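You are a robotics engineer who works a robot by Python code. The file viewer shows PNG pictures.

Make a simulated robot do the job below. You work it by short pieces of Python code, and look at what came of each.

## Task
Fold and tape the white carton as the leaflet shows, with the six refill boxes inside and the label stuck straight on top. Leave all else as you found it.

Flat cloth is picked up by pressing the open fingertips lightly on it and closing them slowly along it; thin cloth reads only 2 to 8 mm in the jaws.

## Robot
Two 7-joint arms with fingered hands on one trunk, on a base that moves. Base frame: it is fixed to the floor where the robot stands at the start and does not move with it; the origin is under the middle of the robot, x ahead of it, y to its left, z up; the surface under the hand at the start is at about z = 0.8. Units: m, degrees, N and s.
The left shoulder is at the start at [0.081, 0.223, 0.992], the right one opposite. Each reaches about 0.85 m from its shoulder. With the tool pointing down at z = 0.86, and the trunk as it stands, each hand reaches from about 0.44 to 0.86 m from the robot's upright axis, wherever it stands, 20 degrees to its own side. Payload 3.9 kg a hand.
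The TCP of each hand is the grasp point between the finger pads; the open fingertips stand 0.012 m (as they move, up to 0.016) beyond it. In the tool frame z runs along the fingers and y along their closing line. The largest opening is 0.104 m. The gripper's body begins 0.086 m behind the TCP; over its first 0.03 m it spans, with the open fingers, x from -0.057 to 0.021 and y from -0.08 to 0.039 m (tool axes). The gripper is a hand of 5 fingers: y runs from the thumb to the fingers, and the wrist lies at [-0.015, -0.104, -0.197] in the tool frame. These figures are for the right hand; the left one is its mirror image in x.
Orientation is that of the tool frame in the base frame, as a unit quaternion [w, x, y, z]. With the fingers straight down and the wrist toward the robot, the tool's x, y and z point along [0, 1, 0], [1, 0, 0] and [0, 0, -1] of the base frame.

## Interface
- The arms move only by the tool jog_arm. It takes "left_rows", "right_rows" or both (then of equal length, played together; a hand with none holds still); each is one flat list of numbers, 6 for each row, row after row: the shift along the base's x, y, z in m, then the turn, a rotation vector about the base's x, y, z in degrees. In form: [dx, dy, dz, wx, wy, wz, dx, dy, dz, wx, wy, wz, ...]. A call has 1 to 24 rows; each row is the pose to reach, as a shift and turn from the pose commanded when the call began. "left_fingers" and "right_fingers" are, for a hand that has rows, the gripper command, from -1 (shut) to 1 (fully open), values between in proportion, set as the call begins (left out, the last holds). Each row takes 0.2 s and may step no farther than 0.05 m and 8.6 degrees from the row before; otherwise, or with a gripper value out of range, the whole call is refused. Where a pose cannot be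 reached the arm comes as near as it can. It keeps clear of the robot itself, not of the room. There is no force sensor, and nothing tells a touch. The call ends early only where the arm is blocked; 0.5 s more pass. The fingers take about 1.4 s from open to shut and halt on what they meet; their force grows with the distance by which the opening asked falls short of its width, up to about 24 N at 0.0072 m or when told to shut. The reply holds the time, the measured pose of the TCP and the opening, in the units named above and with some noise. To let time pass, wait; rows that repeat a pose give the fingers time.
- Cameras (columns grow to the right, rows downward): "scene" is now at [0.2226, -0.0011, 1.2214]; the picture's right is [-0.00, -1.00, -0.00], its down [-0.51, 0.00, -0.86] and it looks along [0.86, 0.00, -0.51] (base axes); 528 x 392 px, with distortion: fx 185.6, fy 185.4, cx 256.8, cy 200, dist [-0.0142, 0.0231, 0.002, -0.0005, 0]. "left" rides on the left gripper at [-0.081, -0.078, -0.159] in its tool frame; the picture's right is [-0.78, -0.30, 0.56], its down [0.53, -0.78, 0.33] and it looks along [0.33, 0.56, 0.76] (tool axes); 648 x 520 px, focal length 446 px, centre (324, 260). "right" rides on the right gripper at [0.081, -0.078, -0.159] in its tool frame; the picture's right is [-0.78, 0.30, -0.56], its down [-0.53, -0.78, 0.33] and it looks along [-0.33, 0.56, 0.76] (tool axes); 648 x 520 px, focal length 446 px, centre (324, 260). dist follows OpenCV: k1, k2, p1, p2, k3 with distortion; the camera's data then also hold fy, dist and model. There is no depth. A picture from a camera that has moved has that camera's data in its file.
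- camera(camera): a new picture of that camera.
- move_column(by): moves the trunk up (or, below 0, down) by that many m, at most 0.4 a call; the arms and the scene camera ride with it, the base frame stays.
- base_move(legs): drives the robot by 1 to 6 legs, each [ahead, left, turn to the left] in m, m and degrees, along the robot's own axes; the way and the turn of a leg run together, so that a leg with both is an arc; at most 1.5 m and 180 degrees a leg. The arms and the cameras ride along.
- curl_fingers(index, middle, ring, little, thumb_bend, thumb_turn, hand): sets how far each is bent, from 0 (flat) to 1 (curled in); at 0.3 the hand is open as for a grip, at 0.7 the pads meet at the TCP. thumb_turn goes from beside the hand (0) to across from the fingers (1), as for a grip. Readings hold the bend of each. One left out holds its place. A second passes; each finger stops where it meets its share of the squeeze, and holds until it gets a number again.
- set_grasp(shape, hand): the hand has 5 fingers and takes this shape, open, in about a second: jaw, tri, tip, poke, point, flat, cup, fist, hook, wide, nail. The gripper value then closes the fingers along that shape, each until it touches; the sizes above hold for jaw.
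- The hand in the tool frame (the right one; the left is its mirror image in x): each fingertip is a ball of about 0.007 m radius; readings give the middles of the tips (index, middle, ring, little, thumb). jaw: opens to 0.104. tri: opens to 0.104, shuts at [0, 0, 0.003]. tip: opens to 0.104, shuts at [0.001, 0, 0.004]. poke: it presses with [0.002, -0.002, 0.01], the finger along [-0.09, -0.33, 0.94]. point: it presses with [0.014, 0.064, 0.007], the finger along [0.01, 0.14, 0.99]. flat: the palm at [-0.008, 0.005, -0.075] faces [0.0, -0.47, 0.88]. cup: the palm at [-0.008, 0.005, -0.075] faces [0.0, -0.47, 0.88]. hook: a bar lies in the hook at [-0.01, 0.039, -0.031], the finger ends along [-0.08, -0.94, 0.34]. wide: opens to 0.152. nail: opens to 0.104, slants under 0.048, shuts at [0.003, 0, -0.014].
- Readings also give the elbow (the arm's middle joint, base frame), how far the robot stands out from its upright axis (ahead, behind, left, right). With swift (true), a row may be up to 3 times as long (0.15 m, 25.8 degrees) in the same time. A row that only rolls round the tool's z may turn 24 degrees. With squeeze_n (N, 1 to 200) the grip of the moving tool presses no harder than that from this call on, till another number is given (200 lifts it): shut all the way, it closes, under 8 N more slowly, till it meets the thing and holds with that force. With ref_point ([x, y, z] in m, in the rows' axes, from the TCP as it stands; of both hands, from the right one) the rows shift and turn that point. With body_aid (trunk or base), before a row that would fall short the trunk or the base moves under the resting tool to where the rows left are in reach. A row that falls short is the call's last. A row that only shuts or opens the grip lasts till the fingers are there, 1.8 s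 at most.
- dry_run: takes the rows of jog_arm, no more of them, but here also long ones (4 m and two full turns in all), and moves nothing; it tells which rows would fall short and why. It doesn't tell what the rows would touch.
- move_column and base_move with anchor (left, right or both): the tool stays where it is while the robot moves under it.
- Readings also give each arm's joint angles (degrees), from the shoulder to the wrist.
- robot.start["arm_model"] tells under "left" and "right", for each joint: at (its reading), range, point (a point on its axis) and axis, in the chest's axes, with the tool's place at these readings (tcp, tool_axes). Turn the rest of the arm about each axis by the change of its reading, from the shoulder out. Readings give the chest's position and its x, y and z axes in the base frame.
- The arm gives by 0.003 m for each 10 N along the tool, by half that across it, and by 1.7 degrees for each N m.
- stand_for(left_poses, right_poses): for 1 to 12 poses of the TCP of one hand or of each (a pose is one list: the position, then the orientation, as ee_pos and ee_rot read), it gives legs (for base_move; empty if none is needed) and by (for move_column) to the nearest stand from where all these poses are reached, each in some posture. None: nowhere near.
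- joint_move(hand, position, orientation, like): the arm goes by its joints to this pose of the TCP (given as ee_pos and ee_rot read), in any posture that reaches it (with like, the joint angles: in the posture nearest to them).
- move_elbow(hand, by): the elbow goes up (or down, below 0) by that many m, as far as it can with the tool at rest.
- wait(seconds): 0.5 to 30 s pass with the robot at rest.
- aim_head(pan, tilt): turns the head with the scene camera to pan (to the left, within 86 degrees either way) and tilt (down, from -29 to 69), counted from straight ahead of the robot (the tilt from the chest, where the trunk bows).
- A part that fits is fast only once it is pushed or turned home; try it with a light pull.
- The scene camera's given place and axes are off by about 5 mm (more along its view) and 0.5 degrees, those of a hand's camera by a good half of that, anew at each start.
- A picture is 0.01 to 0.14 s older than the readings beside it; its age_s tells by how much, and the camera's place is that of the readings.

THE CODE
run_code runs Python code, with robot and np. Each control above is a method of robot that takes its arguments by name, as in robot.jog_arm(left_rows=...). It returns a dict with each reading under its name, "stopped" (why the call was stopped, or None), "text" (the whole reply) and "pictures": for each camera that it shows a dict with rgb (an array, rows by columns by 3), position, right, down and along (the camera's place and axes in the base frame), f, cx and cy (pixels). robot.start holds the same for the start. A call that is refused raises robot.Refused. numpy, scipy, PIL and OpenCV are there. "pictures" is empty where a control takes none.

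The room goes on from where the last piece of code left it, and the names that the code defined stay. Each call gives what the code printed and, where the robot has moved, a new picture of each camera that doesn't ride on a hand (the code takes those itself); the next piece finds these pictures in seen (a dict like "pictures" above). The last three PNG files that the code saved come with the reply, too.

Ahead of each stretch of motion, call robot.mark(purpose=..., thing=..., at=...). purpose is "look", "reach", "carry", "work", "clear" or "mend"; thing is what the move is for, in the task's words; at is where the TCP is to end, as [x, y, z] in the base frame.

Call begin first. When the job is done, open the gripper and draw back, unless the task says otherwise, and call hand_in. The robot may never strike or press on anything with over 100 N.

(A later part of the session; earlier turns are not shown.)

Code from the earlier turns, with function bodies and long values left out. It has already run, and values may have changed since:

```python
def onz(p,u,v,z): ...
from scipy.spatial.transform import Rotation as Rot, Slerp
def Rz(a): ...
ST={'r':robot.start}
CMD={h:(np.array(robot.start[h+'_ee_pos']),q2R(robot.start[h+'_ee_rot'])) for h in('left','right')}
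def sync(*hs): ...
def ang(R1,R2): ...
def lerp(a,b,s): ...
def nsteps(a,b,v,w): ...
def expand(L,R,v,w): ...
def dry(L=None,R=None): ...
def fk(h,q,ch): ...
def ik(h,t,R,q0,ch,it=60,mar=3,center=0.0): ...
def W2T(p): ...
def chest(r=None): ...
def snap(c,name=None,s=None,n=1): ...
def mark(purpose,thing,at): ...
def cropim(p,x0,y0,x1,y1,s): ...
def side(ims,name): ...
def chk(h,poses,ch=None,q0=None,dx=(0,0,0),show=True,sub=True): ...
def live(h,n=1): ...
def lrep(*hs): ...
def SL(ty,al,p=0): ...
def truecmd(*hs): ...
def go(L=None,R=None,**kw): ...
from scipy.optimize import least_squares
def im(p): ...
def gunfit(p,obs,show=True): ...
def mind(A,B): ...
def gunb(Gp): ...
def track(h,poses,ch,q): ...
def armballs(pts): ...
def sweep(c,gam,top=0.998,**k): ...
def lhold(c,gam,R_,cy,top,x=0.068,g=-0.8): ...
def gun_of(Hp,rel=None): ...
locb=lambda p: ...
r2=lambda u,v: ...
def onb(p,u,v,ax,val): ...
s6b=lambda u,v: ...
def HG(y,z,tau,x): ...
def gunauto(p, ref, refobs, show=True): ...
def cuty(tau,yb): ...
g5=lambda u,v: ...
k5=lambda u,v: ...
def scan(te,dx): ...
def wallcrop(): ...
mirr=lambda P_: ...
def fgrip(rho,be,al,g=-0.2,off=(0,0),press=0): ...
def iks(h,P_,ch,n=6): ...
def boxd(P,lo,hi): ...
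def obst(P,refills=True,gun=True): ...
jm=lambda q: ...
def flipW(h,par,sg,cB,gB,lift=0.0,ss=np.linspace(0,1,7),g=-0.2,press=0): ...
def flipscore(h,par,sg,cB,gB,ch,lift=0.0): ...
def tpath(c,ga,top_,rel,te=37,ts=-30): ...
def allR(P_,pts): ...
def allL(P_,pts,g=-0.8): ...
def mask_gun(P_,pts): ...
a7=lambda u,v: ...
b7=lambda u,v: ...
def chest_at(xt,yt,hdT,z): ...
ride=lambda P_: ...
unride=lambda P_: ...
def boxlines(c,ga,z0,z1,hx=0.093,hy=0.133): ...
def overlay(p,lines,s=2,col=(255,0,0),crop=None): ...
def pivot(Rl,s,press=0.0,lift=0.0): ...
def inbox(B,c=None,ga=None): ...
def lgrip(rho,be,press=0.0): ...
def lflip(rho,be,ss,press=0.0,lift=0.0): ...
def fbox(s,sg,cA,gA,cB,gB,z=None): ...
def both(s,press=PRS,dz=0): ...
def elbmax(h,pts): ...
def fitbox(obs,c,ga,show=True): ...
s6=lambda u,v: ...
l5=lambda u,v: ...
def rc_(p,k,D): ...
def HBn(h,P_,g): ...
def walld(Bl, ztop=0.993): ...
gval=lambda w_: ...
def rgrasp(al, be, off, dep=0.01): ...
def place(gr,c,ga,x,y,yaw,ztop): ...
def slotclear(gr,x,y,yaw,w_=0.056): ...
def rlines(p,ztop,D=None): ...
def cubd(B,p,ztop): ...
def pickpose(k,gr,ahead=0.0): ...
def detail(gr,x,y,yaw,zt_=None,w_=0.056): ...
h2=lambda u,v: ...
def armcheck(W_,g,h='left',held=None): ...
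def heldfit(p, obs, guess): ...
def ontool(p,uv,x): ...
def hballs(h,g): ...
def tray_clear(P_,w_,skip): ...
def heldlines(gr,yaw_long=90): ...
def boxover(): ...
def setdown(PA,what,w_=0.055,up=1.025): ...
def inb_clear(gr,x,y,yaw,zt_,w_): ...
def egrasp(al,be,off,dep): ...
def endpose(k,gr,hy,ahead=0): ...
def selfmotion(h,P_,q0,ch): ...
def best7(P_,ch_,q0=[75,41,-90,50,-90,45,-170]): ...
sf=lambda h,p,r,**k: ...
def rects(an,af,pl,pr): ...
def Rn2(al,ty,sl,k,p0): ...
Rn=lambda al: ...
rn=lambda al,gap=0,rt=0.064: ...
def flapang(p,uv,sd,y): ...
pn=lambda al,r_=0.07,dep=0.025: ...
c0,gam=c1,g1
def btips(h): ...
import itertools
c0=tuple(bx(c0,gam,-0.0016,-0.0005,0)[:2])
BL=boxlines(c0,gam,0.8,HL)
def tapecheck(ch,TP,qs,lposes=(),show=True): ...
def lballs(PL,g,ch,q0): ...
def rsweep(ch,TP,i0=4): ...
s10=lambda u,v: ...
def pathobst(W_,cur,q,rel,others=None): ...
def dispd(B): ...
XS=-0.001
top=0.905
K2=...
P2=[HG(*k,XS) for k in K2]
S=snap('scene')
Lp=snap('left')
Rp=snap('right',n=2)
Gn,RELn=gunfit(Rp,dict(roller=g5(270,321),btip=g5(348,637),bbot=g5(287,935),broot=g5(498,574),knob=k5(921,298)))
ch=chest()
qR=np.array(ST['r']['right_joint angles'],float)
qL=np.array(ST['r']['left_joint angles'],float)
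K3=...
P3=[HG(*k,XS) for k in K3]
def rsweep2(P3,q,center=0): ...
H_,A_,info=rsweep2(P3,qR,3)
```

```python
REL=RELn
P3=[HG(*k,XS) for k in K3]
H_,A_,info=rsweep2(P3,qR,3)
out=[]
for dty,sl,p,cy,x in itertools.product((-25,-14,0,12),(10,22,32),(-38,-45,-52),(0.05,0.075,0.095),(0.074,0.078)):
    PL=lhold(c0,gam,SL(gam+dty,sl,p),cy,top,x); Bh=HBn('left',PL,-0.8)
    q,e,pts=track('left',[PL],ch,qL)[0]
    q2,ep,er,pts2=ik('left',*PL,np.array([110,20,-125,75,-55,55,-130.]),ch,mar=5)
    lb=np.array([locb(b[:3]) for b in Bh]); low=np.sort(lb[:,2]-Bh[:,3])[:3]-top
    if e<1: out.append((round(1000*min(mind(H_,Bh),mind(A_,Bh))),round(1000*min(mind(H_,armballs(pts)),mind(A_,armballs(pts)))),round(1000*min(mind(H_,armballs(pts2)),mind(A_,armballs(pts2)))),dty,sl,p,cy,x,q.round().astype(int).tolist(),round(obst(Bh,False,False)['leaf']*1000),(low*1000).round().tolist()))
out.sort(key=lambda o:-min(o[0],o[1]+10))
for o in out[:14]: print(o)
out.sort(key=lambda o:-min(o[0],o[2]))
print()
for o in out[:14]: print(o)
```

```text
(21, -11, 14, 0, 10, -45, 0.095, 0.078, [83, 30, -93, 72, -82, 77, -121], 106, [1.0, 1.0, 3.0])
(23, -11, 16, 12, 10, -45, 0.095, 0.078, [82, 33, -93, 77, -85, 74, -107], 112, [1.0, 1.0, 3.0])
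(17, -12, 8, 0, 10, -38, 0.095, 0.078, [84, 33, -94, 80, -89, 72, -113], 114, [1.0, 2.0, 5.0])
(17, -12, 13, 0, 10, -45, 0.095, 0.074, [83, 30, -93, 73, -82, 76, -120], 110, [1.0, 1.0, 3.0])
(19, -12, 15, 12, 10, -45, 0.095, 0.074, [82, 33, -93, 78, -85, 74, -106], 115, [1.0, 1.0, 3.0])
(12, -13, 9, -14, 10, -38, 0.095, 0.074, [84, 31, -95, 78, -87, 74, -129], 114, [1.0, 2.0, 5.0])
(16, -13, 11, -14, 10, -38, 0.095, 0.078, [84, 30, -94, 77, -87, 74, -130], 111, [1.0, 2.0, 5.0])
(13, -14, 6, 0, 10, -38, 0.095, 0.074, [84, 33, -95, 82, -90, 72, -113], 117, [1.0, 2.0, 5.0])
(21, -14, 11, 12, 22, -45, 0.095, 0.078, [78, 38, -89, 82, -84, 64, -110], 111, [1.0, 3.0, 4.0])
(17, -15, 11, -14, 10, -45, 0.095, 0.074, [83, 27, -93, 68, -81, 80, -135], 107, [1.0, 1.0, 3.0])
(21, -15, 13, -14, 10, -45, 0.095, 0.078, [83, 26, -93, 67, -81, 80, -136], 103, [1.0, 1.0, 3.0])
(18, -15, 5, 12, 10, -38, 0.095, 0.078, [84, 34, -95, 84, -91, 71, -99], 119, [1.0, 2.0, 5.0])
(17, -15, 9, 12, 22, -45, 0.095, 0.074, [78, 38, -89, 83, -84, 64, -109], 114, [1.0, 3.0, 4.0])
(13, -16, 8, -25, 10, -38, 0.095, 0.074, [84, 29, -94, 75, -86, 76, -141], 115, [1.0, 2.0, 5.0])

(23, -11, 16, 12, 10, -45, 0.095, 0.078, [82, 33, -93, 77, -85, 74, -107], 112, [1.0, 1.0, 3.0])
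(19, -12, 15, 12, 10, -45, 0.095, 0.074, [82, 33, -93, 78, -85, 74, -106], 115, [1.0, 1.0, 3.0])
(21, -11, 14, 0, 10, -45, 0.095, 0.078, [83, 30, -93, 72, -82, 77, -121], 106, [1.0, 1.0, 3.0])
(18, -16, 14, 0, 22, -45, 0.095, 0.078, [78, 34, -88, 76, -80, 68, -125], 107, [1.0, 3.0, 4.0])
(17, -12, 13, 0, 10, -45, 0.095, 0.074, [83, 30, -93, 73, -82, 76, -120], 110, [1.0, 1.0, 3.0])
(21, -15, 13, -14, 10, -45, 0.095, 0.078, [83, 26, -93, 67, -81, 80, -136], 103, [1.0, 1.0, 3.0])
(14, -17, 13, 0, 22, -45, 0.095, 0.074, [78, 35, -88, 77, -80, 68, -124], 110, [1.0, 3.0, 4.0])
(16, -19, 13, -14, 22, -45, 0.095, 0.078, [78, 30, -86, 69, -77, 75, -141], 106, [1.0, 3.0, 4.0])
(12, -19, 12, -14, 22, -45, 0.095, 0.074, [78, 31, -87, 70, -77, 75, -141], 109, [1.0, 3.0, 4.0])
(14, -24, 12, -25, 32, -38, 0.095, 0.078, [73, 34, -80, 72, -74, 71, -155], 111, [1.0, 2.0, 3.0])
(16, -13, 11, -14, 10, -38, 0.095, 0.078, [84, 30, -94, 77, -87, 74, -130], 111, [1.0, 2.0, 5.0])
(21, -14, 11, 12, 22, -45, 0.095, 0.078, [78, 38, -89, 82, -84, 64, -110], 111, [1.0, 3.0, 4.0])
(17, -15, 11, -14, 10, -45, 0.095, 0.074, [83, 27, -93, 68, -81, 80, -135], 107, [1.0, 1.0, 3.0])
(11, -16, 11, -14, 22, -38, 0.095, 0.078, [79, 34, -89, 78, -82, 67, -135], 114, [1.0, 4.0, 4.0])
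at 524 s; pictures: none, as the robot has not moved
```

```python
tail=K3[3:]
for head in ([(-0.02,top+0.0085,-6),(0.05,top+0.0085,12),(0.115,top+0.0085,31)],[(-0.04,top+0.0085,5),(0.0,top+0.0085,24),(0.06,top+0.0085,34)],[(-0.05,top+0.0085,10),(-0.02,top+0.0085,30),(0.05,top+0.0085,36)]):
    Px=[HG(*k,XS) for k in head+tail]; H_,A_,info=rsweep2(Px,qR,3); print(head,[ (i_[0],i_[1]) for i_ in info[:3]])
    for dty,sl,p,cy,x in ((12,10,-45,0.095,0.078),(0,10,-45,0.08,0.078),(12,10,-45,0.06,0.078),(20,10,-48,0.075,0.078)):
        PL=lhold(c0,gam,SL(gam+dty,sl,p),cy,top,x); Bh=HBn('left',PL,-0.8)
        q,e,pts=track('left',[PL],ch,qL)[0]; q2,ep,er,pts2=ik('left',*PL,np.array([110,20,-125,75,-55,55,-130.]),ch,mar=5)
        print('   ',(dty,sl,p,cy,x),'hand',round(mind(H_,Bh)*1000),round(mind(A_,Bh)*1000),'low elbow',round(mind(H_,armballs(pts))*1000),round(mind(A_,armballs(pts))*1000),'high',round(mind(H_,armballs(pts2))*1000),round(mind(A_,armballs(pts2))*1000),pts[3].round(2),pts2[3].round(2))
```

```text
[(-0.02, 0.9135, -6), (0.05, 0.9135, 12), (0.115, 0.9135, 31)] [([78, 54, -105, 125, -43, -17, 24], np.float64(0.0)), ([81, 31, -104, 129, 1, -44, -23], np.float64(0.0)), ([73, 6, -96, 119, 14, -70, -48], np.float64(0.0))]
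    (12, 10, -45, 0.095, 0.078) hand 23 234 low elbow -11 134 high 16 138 [0.53 0.43 1.18] [0.55 0.39 1.28]
    (0, 10, -45, 0.08, 0.078) hand 22 232 low elbow -16 123 high 11 128 [0.55 0.4  1.18] [0.57 0.37 1.27]
    (12, 10, -45, 0.06, 0.078) hand 23 233 low elbow -20 123 high 6 128 [0.55 0.4  1.18] [0.57 0.37 1.28]
    (20, 10, -48, 0.075, 0.078) hand 26 236 low elbow -17 129 high 12 134 [0.54 0.42 1.17] [0.56 0.39 1.28]
[(-0.04, 0.9135, 5), (0.0, 0.9135, 24), (0.06, 0.9135, 34)] [([28, 40, -41, 128, -131, 39, 83], np.float64(0.0)), ([28, 19, -48, 130, -156, 67, 80], np.float64(0.0)), ([86, 12, -105, 123, -161, 64, 140], np.float64(4.1))]
    (12, 10, -45, 0.095, 0.078) hand 22 220 low elbow 0 118 high 37 128 [0.53 0.43 1.18] [0.55 0.39 1.28]
    (0, 10, -45, 0.08, 0.078) hand 21 226 low elbow -1 108 high 32 117 [0.55 0.4  1.18] [0.57 0.37 1.27]
    (12, 10, -45, 0.06, 0.078) hand 22 215 low elbow -4 107 high 26 117 [0.55 0.4  1.18] [0.57 0.37 1.28]
    (20, 10, -48, 0.075, 0.078) hand 25 221 low elbow -4 113 high 33 123 [0.54 0.42 1.17] [0.56 0.39 1.28]
[(-0.05, 0.9135, 10), (-0.02, 0.9135, 30), (0.05, 0.9135, 36)] [([29, 39, -42, 128, -134, 43, 83], np.float64(0.0)), ([32, 21, -51, 130, -157, 69, 81], np.float64(0.0)), ([88, 12, -107, 124, -161, 65, 141], np.float64(3.0))]
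    (12, 10, -45, 0.095, 0.078) hand 22 220 low elbow 0 118 high 44 128 [0.53 0.43 1.18] [0.55 0.39 1.28]
    (0, 10, -45, 0.08, 0.078) hand 21 226 low elbow -1 108 high 40 117 [0.55 0.4  1.18] [0.57 0.37 1.27]
    (12, 10, -45, 0.06, 0.078) hand 22 215 low elbow -4 107 high 33 117 [0.55 0.4  1.18] [0.57 0.37 1.28]
    (20, 10, -48, 0.075, 0.078) hand 25 221 low elbow -4 113 high 42 123 [0.54 0.42 1.17] [0.56 0.39 1.28]
at 524 s; pictures: none, as the robot has not moved
```

```python
PL=lhold(c0,gam,SL(gam+10,10,-45),0.09,top,0.077)
WL=[(CMD['left'][0]+Rz(gam)@[0,0.006,0.03],CMD['left'][1]),(PL[0]+[0,0,0.024],PL[1]),(PL[0]+[0,0,0.004],PL[1]),(PL[0]-[0,0,0.005],PL[1])]
RB=np.vstack([HBn('right',live('right'),0.8),gunb(gun_of(live('right')))])
cur=CMD['left']; gs=[0.45,0.45,-0.8,-0.8,-0.8]
for i,P_ in enumerate(WL):
    for s in (0.25,0.5,0.75,1):
        p=lerp(cur,P_,s); B=HBn('left',p,gs[i]*(1-s)+gs[i+1]*s); B2=HBn('left',p,gs[i]); lb=np.c_[(B[:,:3]-[*c0,0])@Rz(gam),B[:,3]]; lb2=np.c_[(B2[:,:3]-[*c0,0])@Rz(gam),B2[:,3]]
        print(i,s,'right',round(mind(B,RB)*1000),'box',round(boxd(lb,(-0.092,-0.1325,0.8),(0.092,0.1325,top))*1000),round(boxd(lb2,(-0.092,-0.1325,0.8),(0.092,0.1325,top))*1000),'leaf',round(obst(B,False,False)['leaf']*1000))
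    cur=P_
_=chk('left',WL)
r=dry(L=WL)
for head in ([(-0.02,top+0.0085,-6),(0.05,top+0.0085,12),(0.115,top+0.0085,31)],[(-0.04,top+0.0085,5),(0.0,top+0.0085,24),(0.06,top+0.0085,34)]):
    Px=[HG(*k,XS) for k in head+tail]
    r=dry(L=WL+[WL[-1]]*len(Px),R=[CMD['right']]*4+Px)
```

```text
0 0.25 right 22 box 2 2 leaf 157
0 0.5 right 24 box 9 9 leaf 159
0 0.75 right 26 box 17 17 leaf 162
0 1 right 30 box 24 24 leaf 165
1 0.25 right 31 box 19 18 leaf 156
1 0.5 right 35 box 17 12 leaf 144
1 0.75 right 79 box 19 6 leaf 134
1 1 right 134 box 25 6 leaf 116
2 0.25 right 134 box 20 20 leaf 115
2 0.5 right 135 box 15 15 leaf 113
2 0.75 right 136 box 10 10 leaf 112
2 1 right 136 box 5 5 leaf 110
3 0.25 right 136 box 3 3 leaf 110
3 0.5 right 137 box 1 1 leaf 109
3 0.75 right 137 box -2 -2 leaf 108
3 1 right 137 box -4 -4 leaf 108
l 0 [  96   21 -114  117 -137   80  -49] err 0mm 0.0deg elbow [0.57 0.38 1.24] wrist [0.61 0.1  1.13]
l 1 [  85   32  -93   77  -83   76 -108] err 0mm 0.0deg elbow [0.53 0.43 1.19] wrist [0.79 0.27 1.16]
l 2 [  83   32  -92   76  -84   75 -109] err 0mm 0.0deg elbow [0.53 0.42 1.18] wrist [0.79 0.27 1.14]
l 3 [  81   32  -92   75  -85   75 -109] err 0mm 0.0deg elbow [0.53 0.42 1.18] wrist [0.79 0.27 1.13]
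every row is in reach
left fingertips at the last pose, as now bent (base frame): [[0.828, -0.049, 0.89], [0.822, -0.033, 0.885], [0.818, -0.016, 0.885], [0.823, 0.003, 0.892], [0.762, -0.057, 0.953]]
every row is in reach
left fingertips at the last pose, as now bent (base frame): [[0.828, -0.049, 0.89], [0.822, -0.033, 0.885], [0.818, -0.016, 0.885], [0.823, 0.003, 0.892], [0.762, -0.057, 0.953]]
right fingertips at the last pose, as now bent (base frame): [[0.66, 0.137, 0.943], [0.664, 0.145, 0.958], [0.662, 0.152, 0.975], [0.639, 0.161, 0.986], [0.686, 0.049, 1.022]]
every row is in reach
left fingertips at the last pose, as now bent (base frame): [[0.828, -0.049, 0.89], [0.822, -0.033, 0.885], [0.818, -0.016, 0.885], [0.823, 0.003, 0.892], [0.762, -0.057, 0.953]]
right fingertips at the last pose, as now bent (base frame): [[0.66, 0.137, 0.943], [0.664, 0.145, 0.958], [0.662, 0.152, 0.975], [0.639, 0.161, 0.986], [0.686, 0.049, 1.022]]
at 524 s; pictures: scene
```

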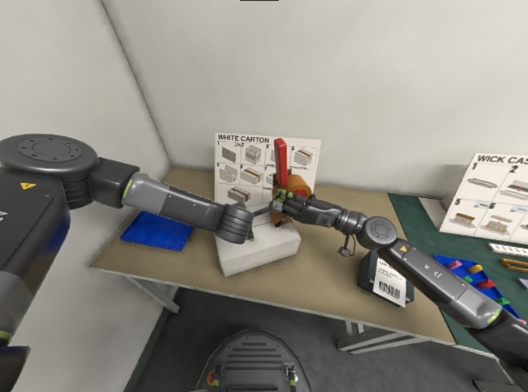

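```python
mark('reach','white carton',PL[0])
go(L=WL[:1],v=0.015,quiet=True)
go(L=WL[1:3],lf=-0.86,v=[0.02,0.01],w=6.5)
print(W2T(ST['r']['left_elbow']),ST['r']['left_bend']); btips('left')
S=snap('scene'); Lp=snap('left'); Rp=snap('right',n=2)
side([overlay(Lp,BL,1),im(Rp)],'H.png')
side([overlay(S,BL,6,crop=(170,130,370,300))],'S.png')
print('roller',locb(gun_of(live('right',3))[0]))
```

```text
t 527.5
 left: pos [0.7746 0.1885 0.9301] err [-0.3  0.1 -0.8]mm 0.3deg w=0.0101 q=[89.6, 31.6, -103.5, 77.0, -76.5, 69.1, -109.5]
[0.5421 0.4244 1.2103] [0.66, 0.65, 0.66, 0.66, 0.66, 1.0]
left [[0.0805, 0.0747, 0.9186], [0.0767, 0.0917, 0.9156], [0.0777, 0.1092, 0.9151], [0.0845, 0.1264, 0.92], [0.062, 0.0818, 0.936]]
roller [ 0.0017 -0.0767  0.9175]
at 528 s; pictures: scene, H.png, S.png
```

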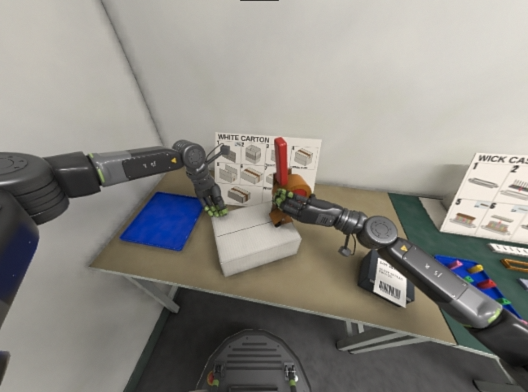

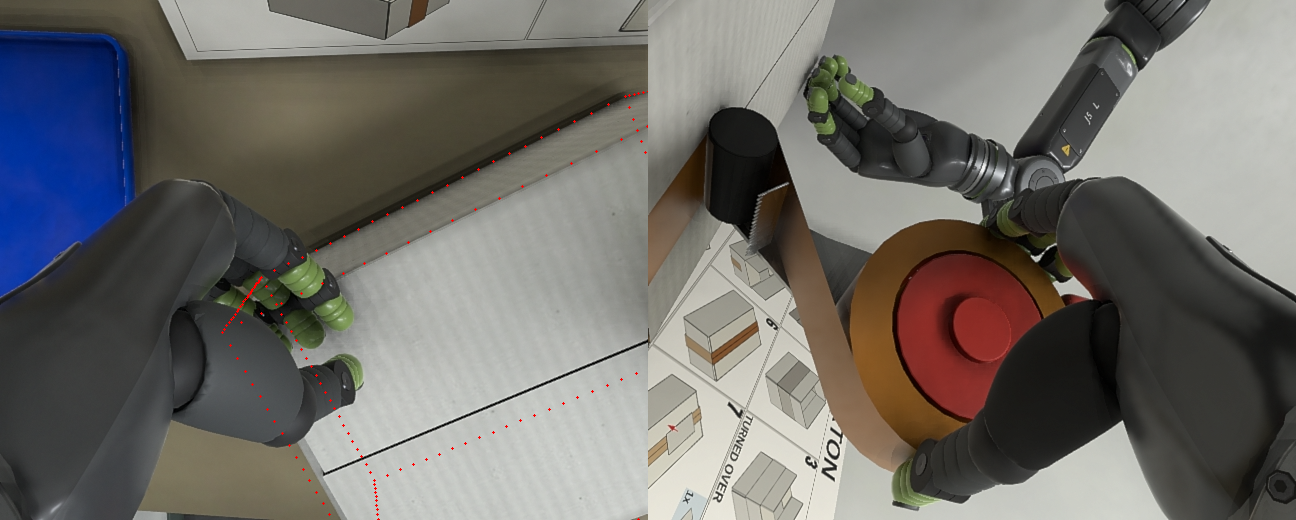

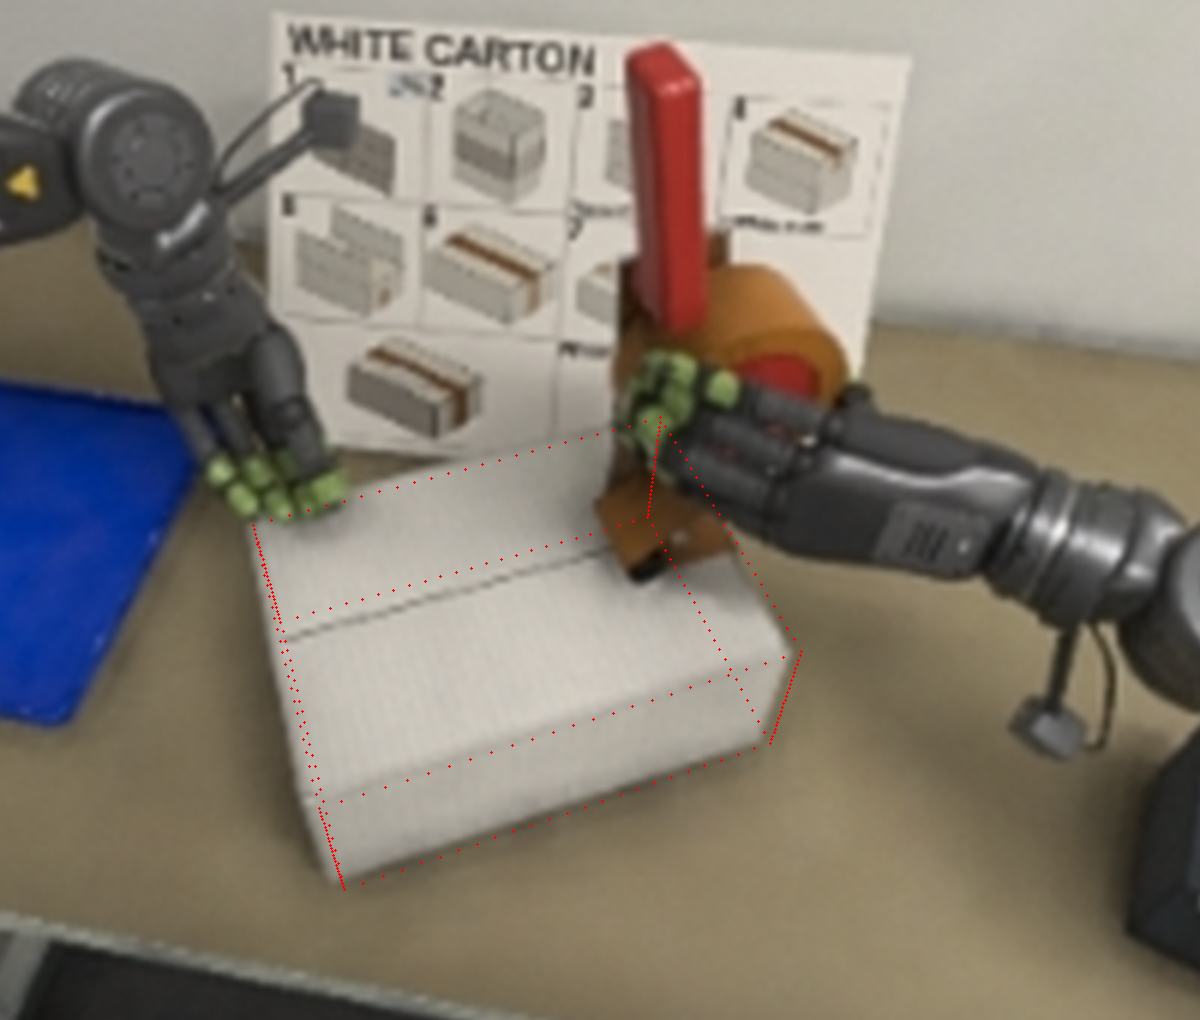

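```python
qL=np.array(ST['r']['left_joint angles'],float); qR=np.array(ST['r']['right_joint angles'],float); ch=chest()
PLp=(PL[0]-[0,0,0.005],PL[1]); q_,_,_,pts=ik('left',*PLp,qL,ch); La=armballs(pts); Lh=HBn('left',PLp,-0.8)
heads=[[(-0.02,top+0.0085,-6),(0.05,top+0.0085,12),(0.115,top+0.0085,31)],[(-0.04,top+0.0085,0),(0.0,top+0.0085,20),(0.05,top+0.0085,32)],[(-0.04,top+0.0085,5),(0.0,top+0.0085,26),(0.05,top+0.0085,35)]]
for head in heads:
    cur=CMD['right']; o=[]
    for k in head+tail:
        P_=HG(*k,XS); d1=[];d2=[]
        for s in (0.25,0.5,0.75,1):
            p=lerp(cur,P_,s); B=np.vstack([HBn('right',p,0.8),gunb(gun_of(p))]); d1.append(mind(B,La)); d2.append(mind(B,Lh))
        o.append((round(min(d1)*1000),round(min(d2)*1000))); cur=P_
    print(o)
print('seam',[locb(onz(Lp,*uv,0.905)) for uv in((324,473),(647,343))],'far edge',[locb(onz(Lp,*uv,0.9045)) for uv in((340,277),(647,128))],'left end',locb(onz(Lp,305,441,0.905)),locb(onz(Lp,350,519,0.905)),locb(onz(Lp,341,519,0.901)))
```

```text
[(100, 84), (7, 28), (-1, 22), (46, 41), (65, 45), (69, 47), (74, 49), (82, 50), (97, 55), (68, 54), (18, 39), (14, 40), (18, 49), (42, 74)]
[(92, 87), (22, 43), (19, 22), (43, 23), (65, 45), (69, 47), (74, 49), (82, 50), (97, 55), (68, 54), (18, 39), (14, 40), (18, 49), (42, 74)]
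[(75, 76), (26, 38), (28, 21), (53, 23), (65, 45), (69, 47), (74, 49), (82, 50), (97, 55), (68, 54), (18, 39), (14, 40), (18, 49), (42, 74)]
seam [array([0.001 , 0.1238, 0.905 ]), array([-0.001 , -0.0462,  0.905 ])] far edge [array([0.092 , 0.0685, 0.9045]), array([ 0.0922, -0.0775,  0.9045])] left end [0.0221 0.124  0.905 ] [-0.0301  0.1241  0.905 ] [-0.0314  0.1302  0.901 ]
at 528 s; pictures: none, as the robot has not moved
```

```python
mark('reach','white carton',PLp[0])
k_=CMD['left']
r=robot.move_elbow(hand='left',by=0.05); ST['r']=r; print(W2T(r['left_elbow']),r['left_joint angles'],r['stopped'])
sync('left'); truecmd('left'); print((CMD['left'][0]-k_[0]).round(4),ang(CMD['left'][1],k_[1]))
go(L=[PLp],v=0.005)
btips('left'); lrep('left'); print(W2T(ST['r']['left_elbow']))
head=heads[1]; Px=[HG(*k,XS) for k in head+tail]
P_=expand(None,Px[:3],0.012,5)['right']; print(len(P_))
r=dry(R=P_[:24])
r=dry(R=Px)
```

```text
[0.5491 0.4058 1.2639] [100.8, 27.3, -123.5, 77.1, -60.9, 58.1, -114.0] None
left cmd shift [0.1 0.7 0.3] 5
[-0.0001  0.0004 -0.0001] 0.13215367557581512
t 529.4
 left: pos [0.7765 0.1896 0.9249] err [1.6 1.2 3. ]mm 0.3deg w=0.0106 q=[100.0, 27.2, -123.3, 76.4, -61.4, 57.5, -114.2]
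left [[0.0853, 0.0742, 0.9139], [0.0807, 0.0915, 0.9144], [0.0814, 0.1085, 0.9118], [0.089, 0.1259, 0.9151], [0.0666, 0.0812, 0.9311]]
 live left [0.7774 0.1905 0.924 ] err [2.6 2.1 2.1] 0.39 bend [0.66, 0.7, 0.67, 0.66, 0.66, 1.0] 
   tips [[0.7876, 0.1879, 0.9139], [0.7752, 0.2007, 0.9144], [0.7678, 0.1849, 0.9311]]
[0.5518 0.406  1.2616]
21
every row is in reach
right fingertips at the last pose, as now bent (base frame): [[0.689, 0.001, 0.971], [0.693, 0.011, 0.985], [0.69, 0.019, 1.0], [0.667, 0.029, 1.011], [0.714, -0.077, 1.058]]
every row is in reach
right fingertips at the last pose, as now bent (base frame): [[0.66, 0.137, 0.943], [0.664, 0.145, 0.958], [0.662, 0.151, 0.974], [0.639, 0.161, 0.986], [0.687, 0.05, 1.02]]
at 529 s; pictures: scene
```

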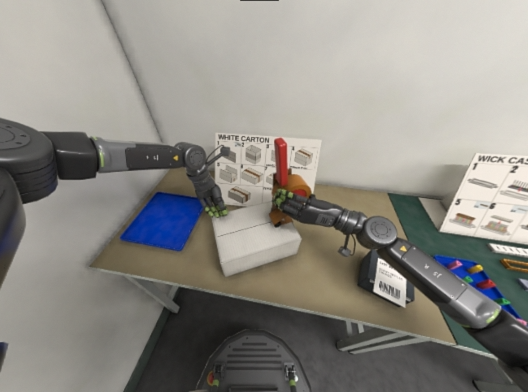

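```python
qL=np.array(ST['r']['left_joint angles'],float); La=armballs(fk('left',qL,chest())[2]); Lh=HBn('left',live('left'),-0.8)
def lclear(K):
    cur=CMD['right']; o=[]
    for k in K:
        P_=HG(*k,XS); d1=[];d2=[]
        for s in (0.25,0.5,0.75,1):
            p=lerp(cur,P_,s); B=np.vstack([HBn('right',p,0.8),gunb(gun_of(p))]); d1.append(mind(B,La)); d2.append(mind(B,Lh))
        o.append((round(min(d1)*1000),round(min(d2)*1000))); cur=P_
    return o
head=[(-0.04,top+0.0082,-6),(0.0,top+0.0082,12),(0.05,top+0.0082,27),(0.11,top+0.0082,34)]
o=lclear(head+tail); print(o)
if min(min(a) for a in o)>15:
    Px=[HG(*k,XS) for k in head[:2]]
    mark('work','tape on the top seam',Px[-1][0])
    go(R=Px,v=0.007,w=2.8)
    S=snap('scene'); Lp=snap('left'); Rp=snap('right',n=2)
    side([overlay(Lp,BL,1),im(Rp)],'H.png')
    side([cropim(Rp,40,70,170,265,5),cropim(Rp,280,270,400,390,5)],'O.png')
    side([overlay(S,BL,6,crop=(170,130,370,300))],'S.png')
    print('roller',locb(gun_of(live('right',3))[0])); lrep()
```

```text
[(111, 102), (33, 53), (25, 26), (59, 24), (79, 42), (79, 48), (83, 50), (89, 51), (96, 53), (112, 58), (109, 57), (52, 40), (47, 41), (53, 51), (88, 76)]
t 534.3
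 right: pos [0.7234 0.0945 1.0353] err [-0.5  0.5  1.9]mm 0.7deg w=0.0995 q=[33.6, 31.8, -51.8, 130.3, -149.5, 49.8, 93.9]
roller [ 0.0002 -0.0004  0.9156]
 live left [0.7766 0.1879 0.9253] err [ 1.7 -0.5  3.4] 0.64 bend [0.66, 0.66, 0.66, 0.66, 0.66, 1.0] 
   tips [[0.7868, 0.1853, 0.9152], [0.776, 0.199, 0.913], [0.7669, 0.1824, 0.9323]]
 live right [0.7245 0.0949 1.0335] err [0.7 0.8 0.1] 0.75 bend [0.3, 0.31, 0.34, 0.3, 0.37, 0.97] 
   tips [[0.6955, 0.1401, 1.0026], [0.6987, 0.1468, 1.0198], [0.7535, 0.0504, 1.0577]]
at 534 s; pictures: scene, H.png, O.png, S.png
```

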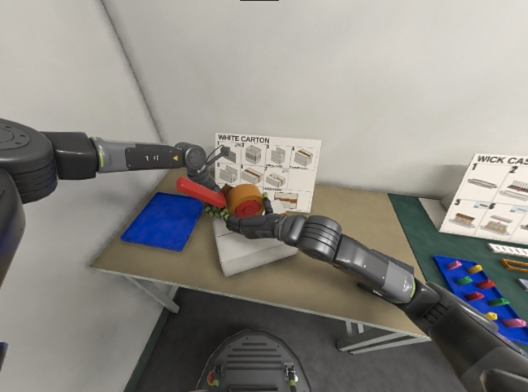

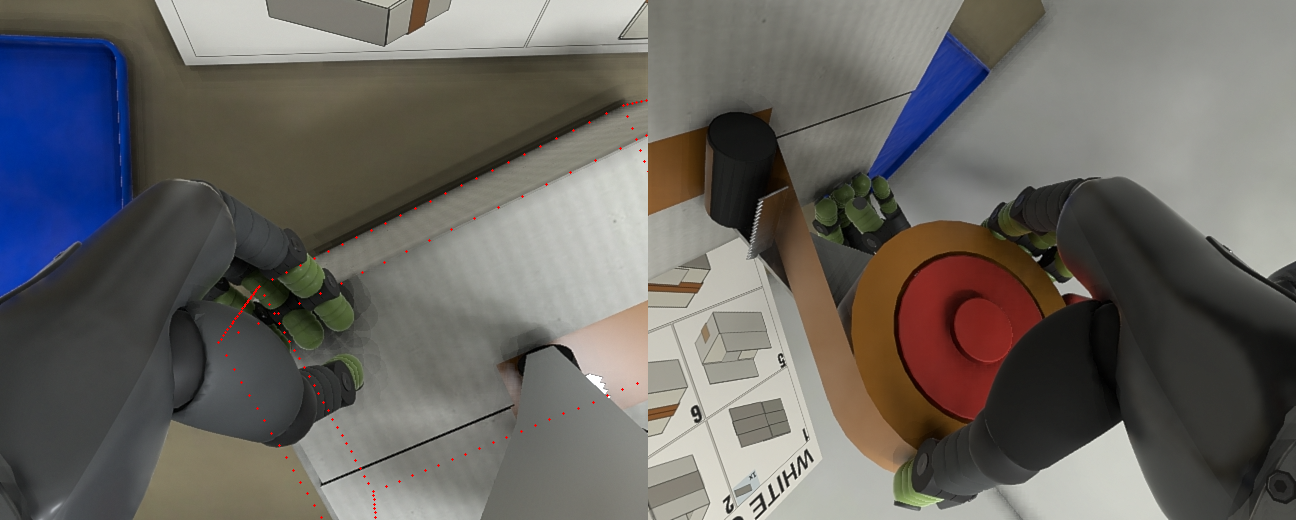

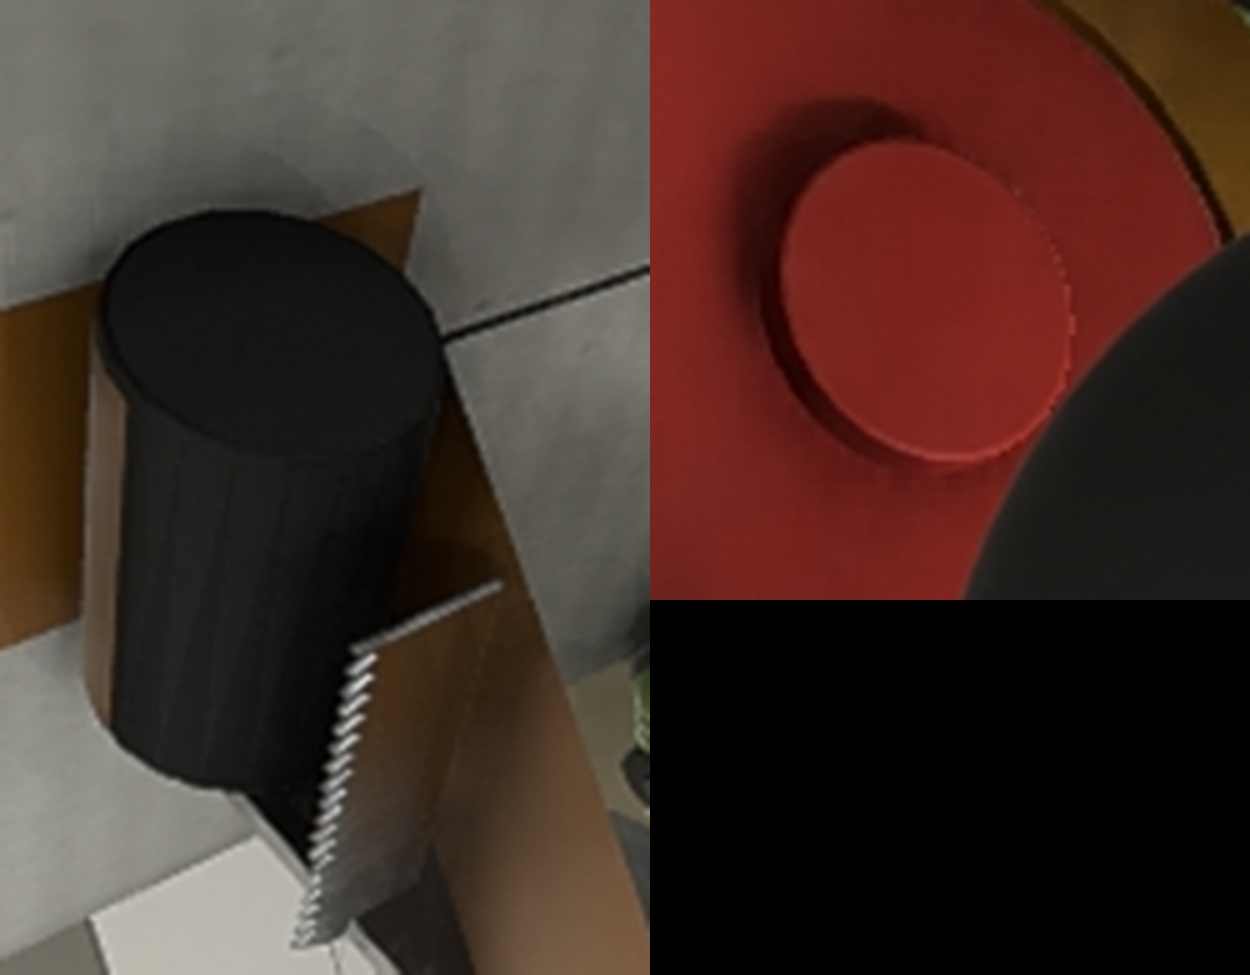

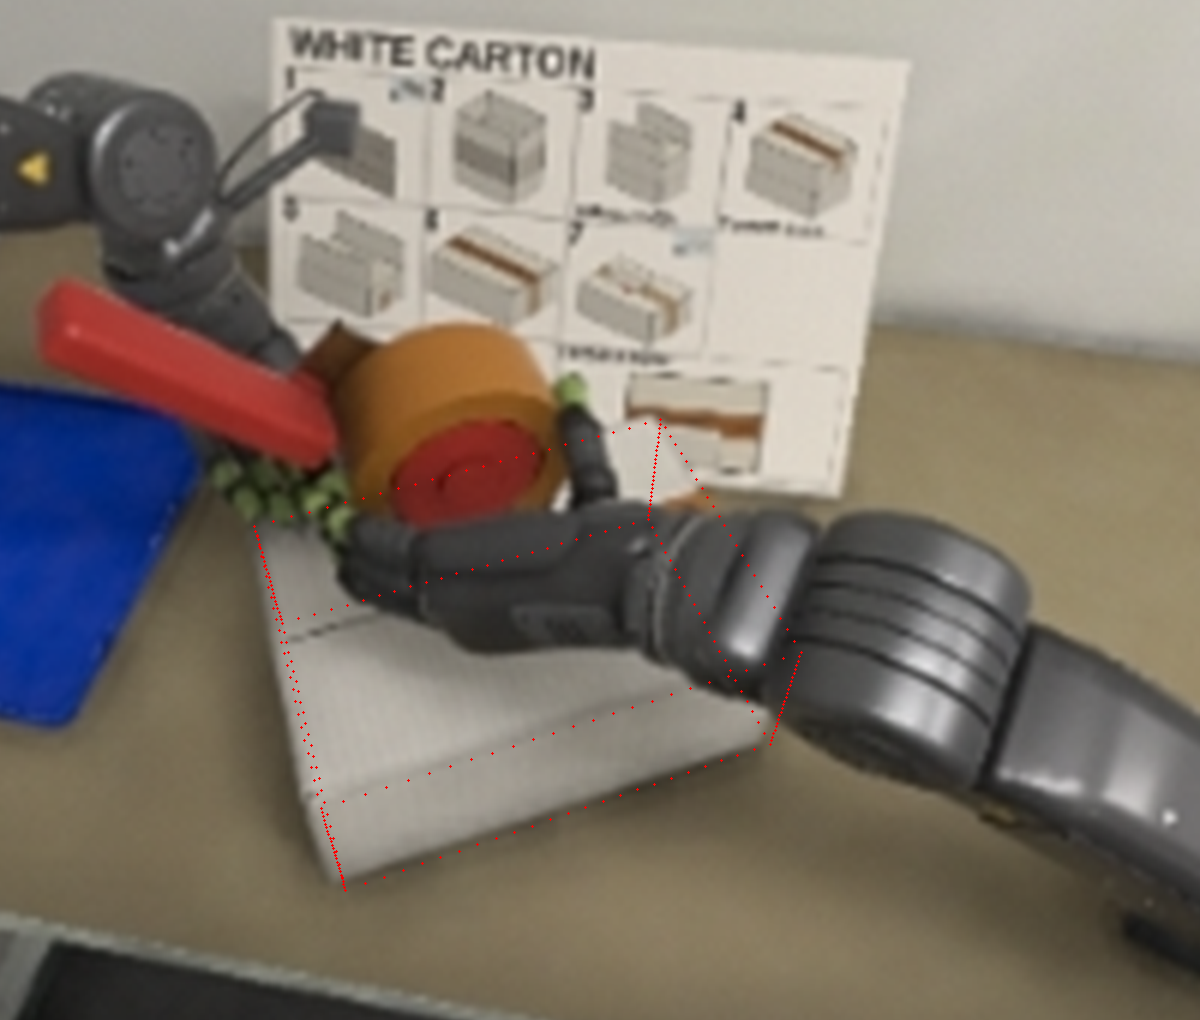

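```python
Gn,RELn=gunfit(Rp,dict(roller=g5(272,333),btip=g5(352,651),bbot=g5(293,946),broot=g5(502,584),knob=k5(928,300)))
print('roller',locb(Gn[0]),'axis',(Rz(-gam)@Gn[1][:,2]).round(3),'n',(Rz(-gam)@Gn[1][:,0]).round(3))
print('tape edges',onb(Rp,*g5(420,187),2,0.9045),onb(Rp,*g5(0,312),2,0.9045),onb(Rp,*g5(0,648),2,0.9045),'seam',onb(Rp,*g5(650,268),2,0.9045),onb(Rp,913-648,91,2,0.9045))
qR=np.array(ST['r']['right_joint angles'],float); ch=chest()
Px=[HG(*k,XS) for k in head[2:]+tail]
H_,A_,info=rsweep2(Px,qR,3)
for i_ in info: print(i_)
r=dry(R=Px)
```

```text
gun shift mm [ 2.6  1.  -4.7] turn deg (n,l,a) [-4.6 -7.7  0.7] res [ 0.5  0.  -0.4 -0.4 -0.1 -0.3 -0.2  0.7  0.3 -0.1]
roller [ 0.0007 -0.0006  0.9165] axis [-1.     0.001 -0.007] n [ 0.007 -0.226 -0.974]
tape edges [-0.0203  0.0212  0.9045] [-0.02   -0.014   0.9045] [ 0.0273 -0.0139  0.9045] seam [0.0029 0.0514 0.9045] [0.0035 0.1229 0.9045]
([51, 20, -73, 126, -161, 66, 105], np.float64(5.3), [0.62, -0.27, 1.03], [0.56, 0.01, 1.13])
([97, -2, -114, 119, -161, 64, 158], np.float64(0.5), [0.67, -0.13, 1.25], [0.51, 0.09, 1.13])
([87, -2, -107, 116, -161, 69, 145], np.float64(0.1), [0.67, -0.13, 1.2], [0.5, 0.11, 1.12])
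([83, -4, -104, 114, -161, 72, 140], np.float64(0.1), [0.67, -0.12, 1.17], [0.49, 0.12, 1.12])
([85, -5, -107, 113, -161, 71, 143], np.float64(0.1), [0.67, -0.12, 1.18], [0.49, 0.12, 1.12])
([88, -7, -110, 112, -161, 69, 148], np.float64(0.1), [0.66, -0.11, 1.2], [0.49, 0.12, 1.11])
([94, -10, -116, 112, -161, 66, 157], np.float64(0.1), [0.66, -0.09, 1.23], [0.49, 0.12, 1.1])
([98, -17, -126, 108, -161, 63, 169], np.float64(4.7), [0.64, -0.06, 1.25], [0.49, 0.13, 1.06])
([96, -5, -118, 113, -161, 58, 169], np.float64(26.5), [0.67, -0.12, 1.25], [0.52, 0.1, 1.1])
([93, 7, -111, 117, -161, 49, 169], np.float64(44.9), [0.68, -0.19, 1.23], [0.56, 0.07, 1.12])
([91, 7, -110, 116, -161, 49, 169], np.float64(46.6), [0.68, -0.19, 1.22], [0.56, 0.07, 1.12])
([93, -3, -113, 112, -161, 56, 169], np.float64(32.7), [0.67, -0.13, 1.23], [0.52, 0.11, 1.12])
([96, -15, -116, 107, -161, 62, 169], np.float64(9.4), [0.65, -0.06, 1.25], [0.48, 0.15, 1.1])
right hand would fall short: row 1, 2, 3, 4, 5, 6, 7, 8, 9, 10, 11, 12, 13 (row 1: joint 5 at its end (1 is at the shoulder); short by 0.008 m and 1.0 degrees; another posture of the arm reaches the last pose; with body_aid the robot looks for a place from which the rows are in reach)
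right fingertips at the last pose, as now bent (base frame): [[0.66, 0.137, 0.944], [0.664, 0.146, 0.959], [0.662, 0.152, 0.975], [0.639, 0.161, 0.986], [0.686, 0.05, 1.021]]
at 534 s; pictures: scene
```

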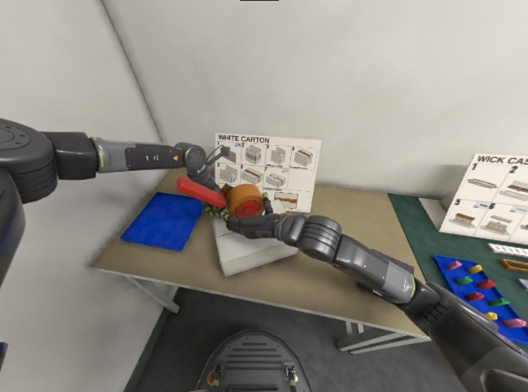

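```python
def family(h,P_,q,ch,n=40,step=4):
    out=[]
    for sgn in (-1,1):
        qq=q.copy(); prev=None; L_=[]
        for i in range(n):
            p,Rc,pts,axs=fk(h,qq,ch); J=np.vstack([np.cross(axs,p-pts).T,0.25*axs.T]); nv=np.linalg.svd(J)[2][-1]
            if prev is None: nv=nv*np.sign(nv[2])*sgn
            elif nv@prev<0: nv=-nv
            prev=nv; q2=qq+step*nv/np.abs(nv).max()
            if jm(q2)<3: break
            qq,ep,er,pts=ik(h,*P_,q2,ch); L_.append((qq.copy(),pts[3].copy()))
        out=out[::-1]+L_ if sgn==1 else L_
    return out
for y_,tau in ((0,-20),(0,-35),(0,-45),(-0.04,-30)):
    P_=HG(y_,top+0.0082,tau,XS); q=qR.copy(); cur=CMD['right']
    for s in np.linspace(0.05,1,20): q,ep,er,pts=ik('right',*lerp(cur,P_,s),q,ch)
    print('---',y_,tau,q.round(),pts[3].round(2))
    for qq,el in family('right',P_,q,ch,60)[::6]: print('    ',qq.round().astype(int),el.round(2))
print('stands')
res=[]
for x,y,hd,z in itertools.product((0.26,0.306),(-0.003,0.05,0.1),(10,20,30),(1.12,1.223,1.32)):
    ch_=chest_at(x,y,hd,z); q=qR.copy(); e0=0
    for s in np.linspace(0.1,1,10):
        c_=chest_at(0.306+(x-0.306)*s,-0.003+(y+0.003)*s,10+(hd-10)*s,1.223+(z-1.223)*s); q,ep,er,pts=ik('right',*CMD['right'],q,c_,center=3); e0=max(e0,ep*1000+er)
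    tr=track('right',Px,ch_,q); e=max(t_[1] for t_ in tr); m=min(jm(t_[0]) for t_ in tr)
    res.append((round(max(e,e0),1),x,y,hd,z,round(m),tr[-4][0].round().astype(int).tolist()))
for r_ in sorted(res)[:10]: print(r_)
```

```text
--- 0 -20 [  36.   52.  -61.  121. -114.    1.   88.] [ 0.53 -0.44  1.05]
     [  37   52  -62  121 -157    0  132] [ 0.53 -0.44  1.06]
     [  37   52  -61  121 -133    1  108] [ 0.53 -0.44  1.05]
     [  35   51  -60  121 -106    1   80] [ 0.53 -0.44  1.05]
     [ 23  45 -44 121 -95  12  64] [ 0.5  -0.42  1.01]
     [  9  27 -22 121 -99  35  57] [ 0.44 -0.35  0.93]
     [   4    5   -5  121 -106   59   49] [ 0.4  -0.24  0.9 ]
     [   5  -19   11  121 -116   83   40] [ 0.38 -0.11  0.91]
--- 0 -35 [  49.   56.  -82.  113. -121.  -26.  109.] [ 0.55 -0.45  1.09]
     [  94   43 -142  113  -90  -58   96] [ 0.64 -0.39  1.22]
     [  77   53 -118  113 -100  -43   98] [ 0.6  -0.43  1.17]
     [  58   56  -94  113 -112  -31  104] [ 0.57 -0.45  1.12]
     [  37   54  -68  113 -136  -20  121] [ 0.53 -0.45  1.06]
     [  27   51  -54  113 -160  -16  142] [ 0.5  -0.44  1.03]
--- 0 -45 [  47.   55.  -85.  107. -123.  -37.  119.] [ 0.55 -0.45  1.08]
     [  88   43 -141  107  -94  -67  106] [ 0.64 -0.39  1.2 ]
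     [  72   52 -117  107 -106  -52  109] [ 0.6  -0.43  1.15]
     [  53   55  -93  107 -118  -40  116] [ 0.56 -0.44  1.1 ]
     [  32   53  -65  107 -140  -30  131] [ 0.52 -0.44  1.05]
--- -0.04 -30 [  60.   61.  -93.  113. -121.  -28.  112.] [ 0.55 -0.46  1.13]
     [  97   49 -141  113  -96  -52   99] [ 0.62 -0.42  1.23]
     [  80   58 -117  113 -108  -38  104] [ 0.58 -0.45  1.18]
     [  57   61  -89  113 -124  -26  114] [ 0.55 -0.46  1.13]
     [  40   59  -67  113 -146  -19  132] [ 0.52 -0.46  1.08]
stands
(np.float64(0.1), 0.26, 0.1, 10, 1.12, 4, [35, 26, -48, 135, -150, 58, 97])
(np.float64(2.2), 0.26, 0.05, 10, 1.12, 3, [41, 19, -55, 129, -156, 59, 102])
(np.float64(4.7), 0.26, -0.003, 10, 1.12, 3, [43, 9, -58, 122, -161, 60, 102])
(np.float64(18.3), 0.306, 0.05, 10, 1.12, 3, [20, 3, -44, 136, -161, 71, 81])
(np.float64(20.1), 0.26, 0.05, 20, 1.12, 3, [27, 18, -40, 136, -160, 66, 94])
(np.float64(20.1), 0.26, 0.1, 20, 1.12, 3, [16, 16, -26, 141, -150, 69, 80])
(np.float64(20.8), 0.306, 0.1, 10, 1.12, 3, [19, 11, -39, 141, -154, 70, 82])
(np.float64(21.5), 0.306, -0.003, 10, 1.12, 3, [40, 10, -59, 127, -161, 63, 104])
(np.float64(21.6), 0.26, -0.003, 30, 1.12, 3, [24, 18, -34, 136, -161, 68, 95])
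(np.float64(24.0), 0.26, -0.003, 20, 1.12, 3, [29, 8, -41, 128, -161, 67, 90])
at 534 s; pictures: none, as the robot has not moved
```

```python
def singtau(y_,ch,q0):
    def f(x):
        q=np.r_[x[:4],-95,0,x[4]]; p,R_=fk('right',q,ch)[:2]; P_=HG(y_,top+0.0082,x[5],XS)
        return np.r_[(p-P_[0]-dfk[0])*1000,np.degrees(Rot.from_matrix(R_@(dfk[1]@P_[1]).T).as_rotvec())*4]
    s=least_squares(f,[36,52,-61,121,70,-20]); return s.x.round(1),np.abs(s.fun).max().round(2)
lv=live('right',3); qR=np.array(ST['r']['right_joint angles'],float); ch=chest()
p_,R_=fk('right',qR,ch)[:2]; dfk=(p_-lv[0],R_@lv[1].T); print('model vs reading',dfk[0].round(4),ang(R_,lv[1]))
for y_ in (0,-0.01,-0.02): print(y_,singtau(y_,ch,qR))
dfk=(np.zeros(3),np.eye(3)); print(singtau(0,ch,qR))
print(lclear([(0,top+0.0082,-4),(0,top+0.0082,-20)]))
```

```text
model vs reading [-0.0038 -0.0001  0.0025] 0.19635002126414336
0 (array([ 35.9,  52.2, -61. , 121.1,  70.1, -20.7]), np.float64(0.0))
-0.01 (array([ 38.1,  53.8, -62.6, 121.3,  70.5, -19. ]), np.float64(0.0))
-0.02 (array([ 40.4,  55.3, -64.4, 121.4,  70.8, -17.3]), np.float64(0.0))
(array([ 36.7,  52. , -61.7, 120.4,  70.2, -20.3]), np.float64(0.0))
[(41, 56), (92, 74)]
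at 534 s; pictures: none, as the robot has not moved
```

```python
Pb=HG(0,top+0.0087,-20.6,XS)
r=dry(R=[Pb])
mark('mend','tape on the top seam',Pb[0])
go(R=[HG(0,top+0.0085,1,XS),HG(0,top+0.0085,-10,XS),Pb],v=0.02,w=5.6)
print('roller',locb(gun_of(live('right',3))[0]))
qR=np.array(ST['r']['right_joint angles'],float); ch=chest(); P_=fk('right',qR,ch)[:2]
for qq,el in family('right',P_,qR,ch,80,3)[::5]: print('    ',qq.round().astype(int),el.round(3))
def miss(q):
    p,R_,pts,axs=fk('right',q,ch); u=pts[5]-pts[1]; u/=np.linalg.norm(u)
    return np.degrees(np.arccos(axs[6]@u)),np.degrees(np.arccos(axs[4]@u))
print(miss(qR))
```

```text
every row is in reach
right fingertips at the last pose, as now bent (base frame): [[0.718, -0.131, 1.031], [0.724, -0.135, 1.047], [0.725, -0.142, 1.062], [0.705, -0.145, 1.08], [0.75, -0.245, 1.019]]
t 536.0
 right: pos [0.7552 0.0372 1.0277] err [-1.6  1.8  0.1]mm 0.5deg w=0.0991 q=[34.2, 51.4, -59.0, 121.4, -113.7, 1.3, 88.2]
roller [-0.0015  0.0052  0.915 ]
     [  36   52  -61  121 -158    1  133] [ 0.529 -0.439  1.051]
     [  35   52  -60  121 -143    1  118] [ 0.528 -0.439  1.051]
     [  35   52  -60  121 -128    1  103] [ 0.528 -0.439  1.05 ]
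     [  34   51  -59  121 -111    1   85] [ 0.526 -0.438  1.046]
     [ 31  50 -55 121 -97   4  70] [ 0.518 -0.434  1.036]
     [ 20  43 -40 121 -96  15  63] [ 0.488 -0.412  0.993]
     [ 11  32 -25 121 -98  30  59] [ 0.451 -0.368  0.946]
     [   5   18  -14  121 -102   45   54] [ 0.418 -0.306  0.912]
     [   3    4   -4  121 -107   60   49] [ 0.393 -0.233  0.897]
     [   3  -11    5  121 -112   75   44] [ 0.38  -0.154  0.902]
(np.float64(63.83284656921671), np.float64(64.3497859009497))
at 536 s; pictures: scene
```

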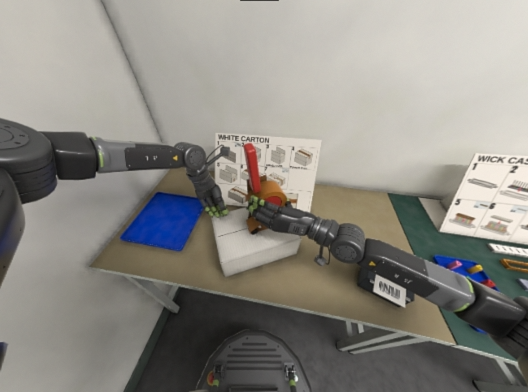

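```python
k_=CMD['right']
r=robot.move_elbow(hand='right',by=0.09); ST['r']=r; print(W2T(r['right_elbow']),r['right_joint angles'],r['stopped']); print(r['text'][:300])
sync('right'); truecmd('right'); print((CMD['right'][0]-k_[0]).round(4),ang(CMD['right'][1],k_[1]))
print('roller',locb(gun_of(live('right',3))[0]))
```

```text
[ 0.5303 -0.4367  1.0485] [34.1, 51.4, -58.9, 121.4, -113.6, 1.3, 88.2] None
t: 536.5
left_ee_pos: [0.7972, -0.05, 0.9264]
left_ee_rot: [-0.143, 0.543, 0.745, -0.36]
left_grip_width: 0.0111
left_shape: wide
left_bend: [0.66, 0.66, 0.66, 0.66, 0.66, 1.0]
left_fingertips: [[-0.0065, 0.0125, 0.0038], [0.0111, 0.0111, 0.0037], [0.0266, 0.0123, -0.0005], [0.0427, 0.0144, -0.0124]
right cmd shift [ 1.4 -1.5 -1.4] 4
[-0.0003  0.0003 -0.0013] 0.6226790357740004
roller [-0.0016  0.0053  0.9149]
at 537 s; pictures: scene
```

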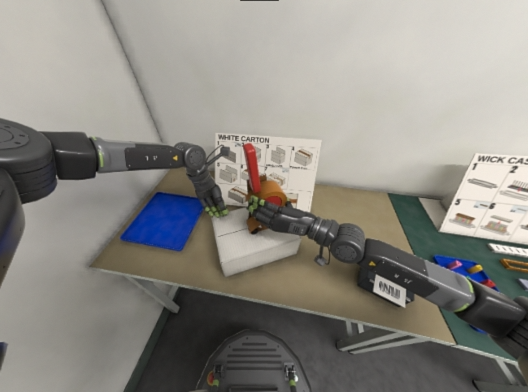

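```python
print(r['text'][-700:])
Pb=HG(0,top+0.0087,-29,XS)
go(R=[Pb],v=0.012,w=4.5)
qR=np.array(ST['r']['right_joint angles'],float); ch=chest(); P_=fk('right',qR,ch)[:2]
for qq,el in family('right',P_,qR,ch,80,3)[::4]: print('    ',qq.round().astype(int),el.round(3))
print('roller',locb(gun_of(live('right',3))[0]))
```

```text
ip_width: 0.0992
right_shape: wide
right_bend: [0.29, 0.31, 0.34, 0.3, 0.37, 0.96]
right_fingertips: [[0.0048, 0.0624, 0.0015], [-0.0125, 0.0566, 0.0043], [-0.0277, 0.053, 0.0029], [-0.0432, 0.0576, -0.0204], [0.0012, -0.0585, 0.0019]]
right_joint angles: [34.1, 51.4, -58.9, 121.4, -113.6, 1.3, 88.2]
right_elbow: [0.3774, -0.574, 1.0485]
right hand out of reach, approached as far as the arm can: row 1
trunk travel left (down, up): [-0.337, 0.055]
robot x, y, heading: [0.2914, -0.0936, -7.4]
stands out: [0.579, 0.344, 0.439, 0.542]
chest position: [0.2671, -0.0888, 1.2228]
chest axes: [[0.9918, -0.1268, -0.0124], [0.1269, 0.9919, 0.0002], [0.0123, -0.0018, 0.9999]]
head pan, tilt: [0.0, 45.9]
t 537.5
 right: pos [0.7635 0.0222 1.0209] err [-1.   0.6  1. ]mm 0.2deg w=0.0992 q=[47.0, 56.1, -77.6, 117.3, -116.0, -16.8, 100.0]
     [  99   42 -144  117  -85  -55   88] [ 0.638 -0.384  1.242]
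     [  90   49 -132  117  -89  -45   88] [ 0.62  -0.412  1.209]
     [  81   53 -120  117  -94  -38   88] [ 0.603 -0.429  1.179]
     [  72   55 -108  117  -98  -31   89] [ 0.587 -0.44   1.152]
     [  62   57  -96  117 -103  -25   92] [ 0.571 -0.447  1.127]
     [  52   57  -84  117 -111  -20   96] [ 0.555 -0.45   1.101]
     [  41   55  -70  117 -125  -13  107] [ 0.535 -0.449  1.072]
     [  36   54  -64  117 -137  -11  118] [ 0.525 -0.446  1.058]
     [  33   53  -60  117 -149   -9  129] [ 0.518 -0.444  1.049]
roller [0.0005 0.0011 0.9143]
at 537 s; pictures: scene
```

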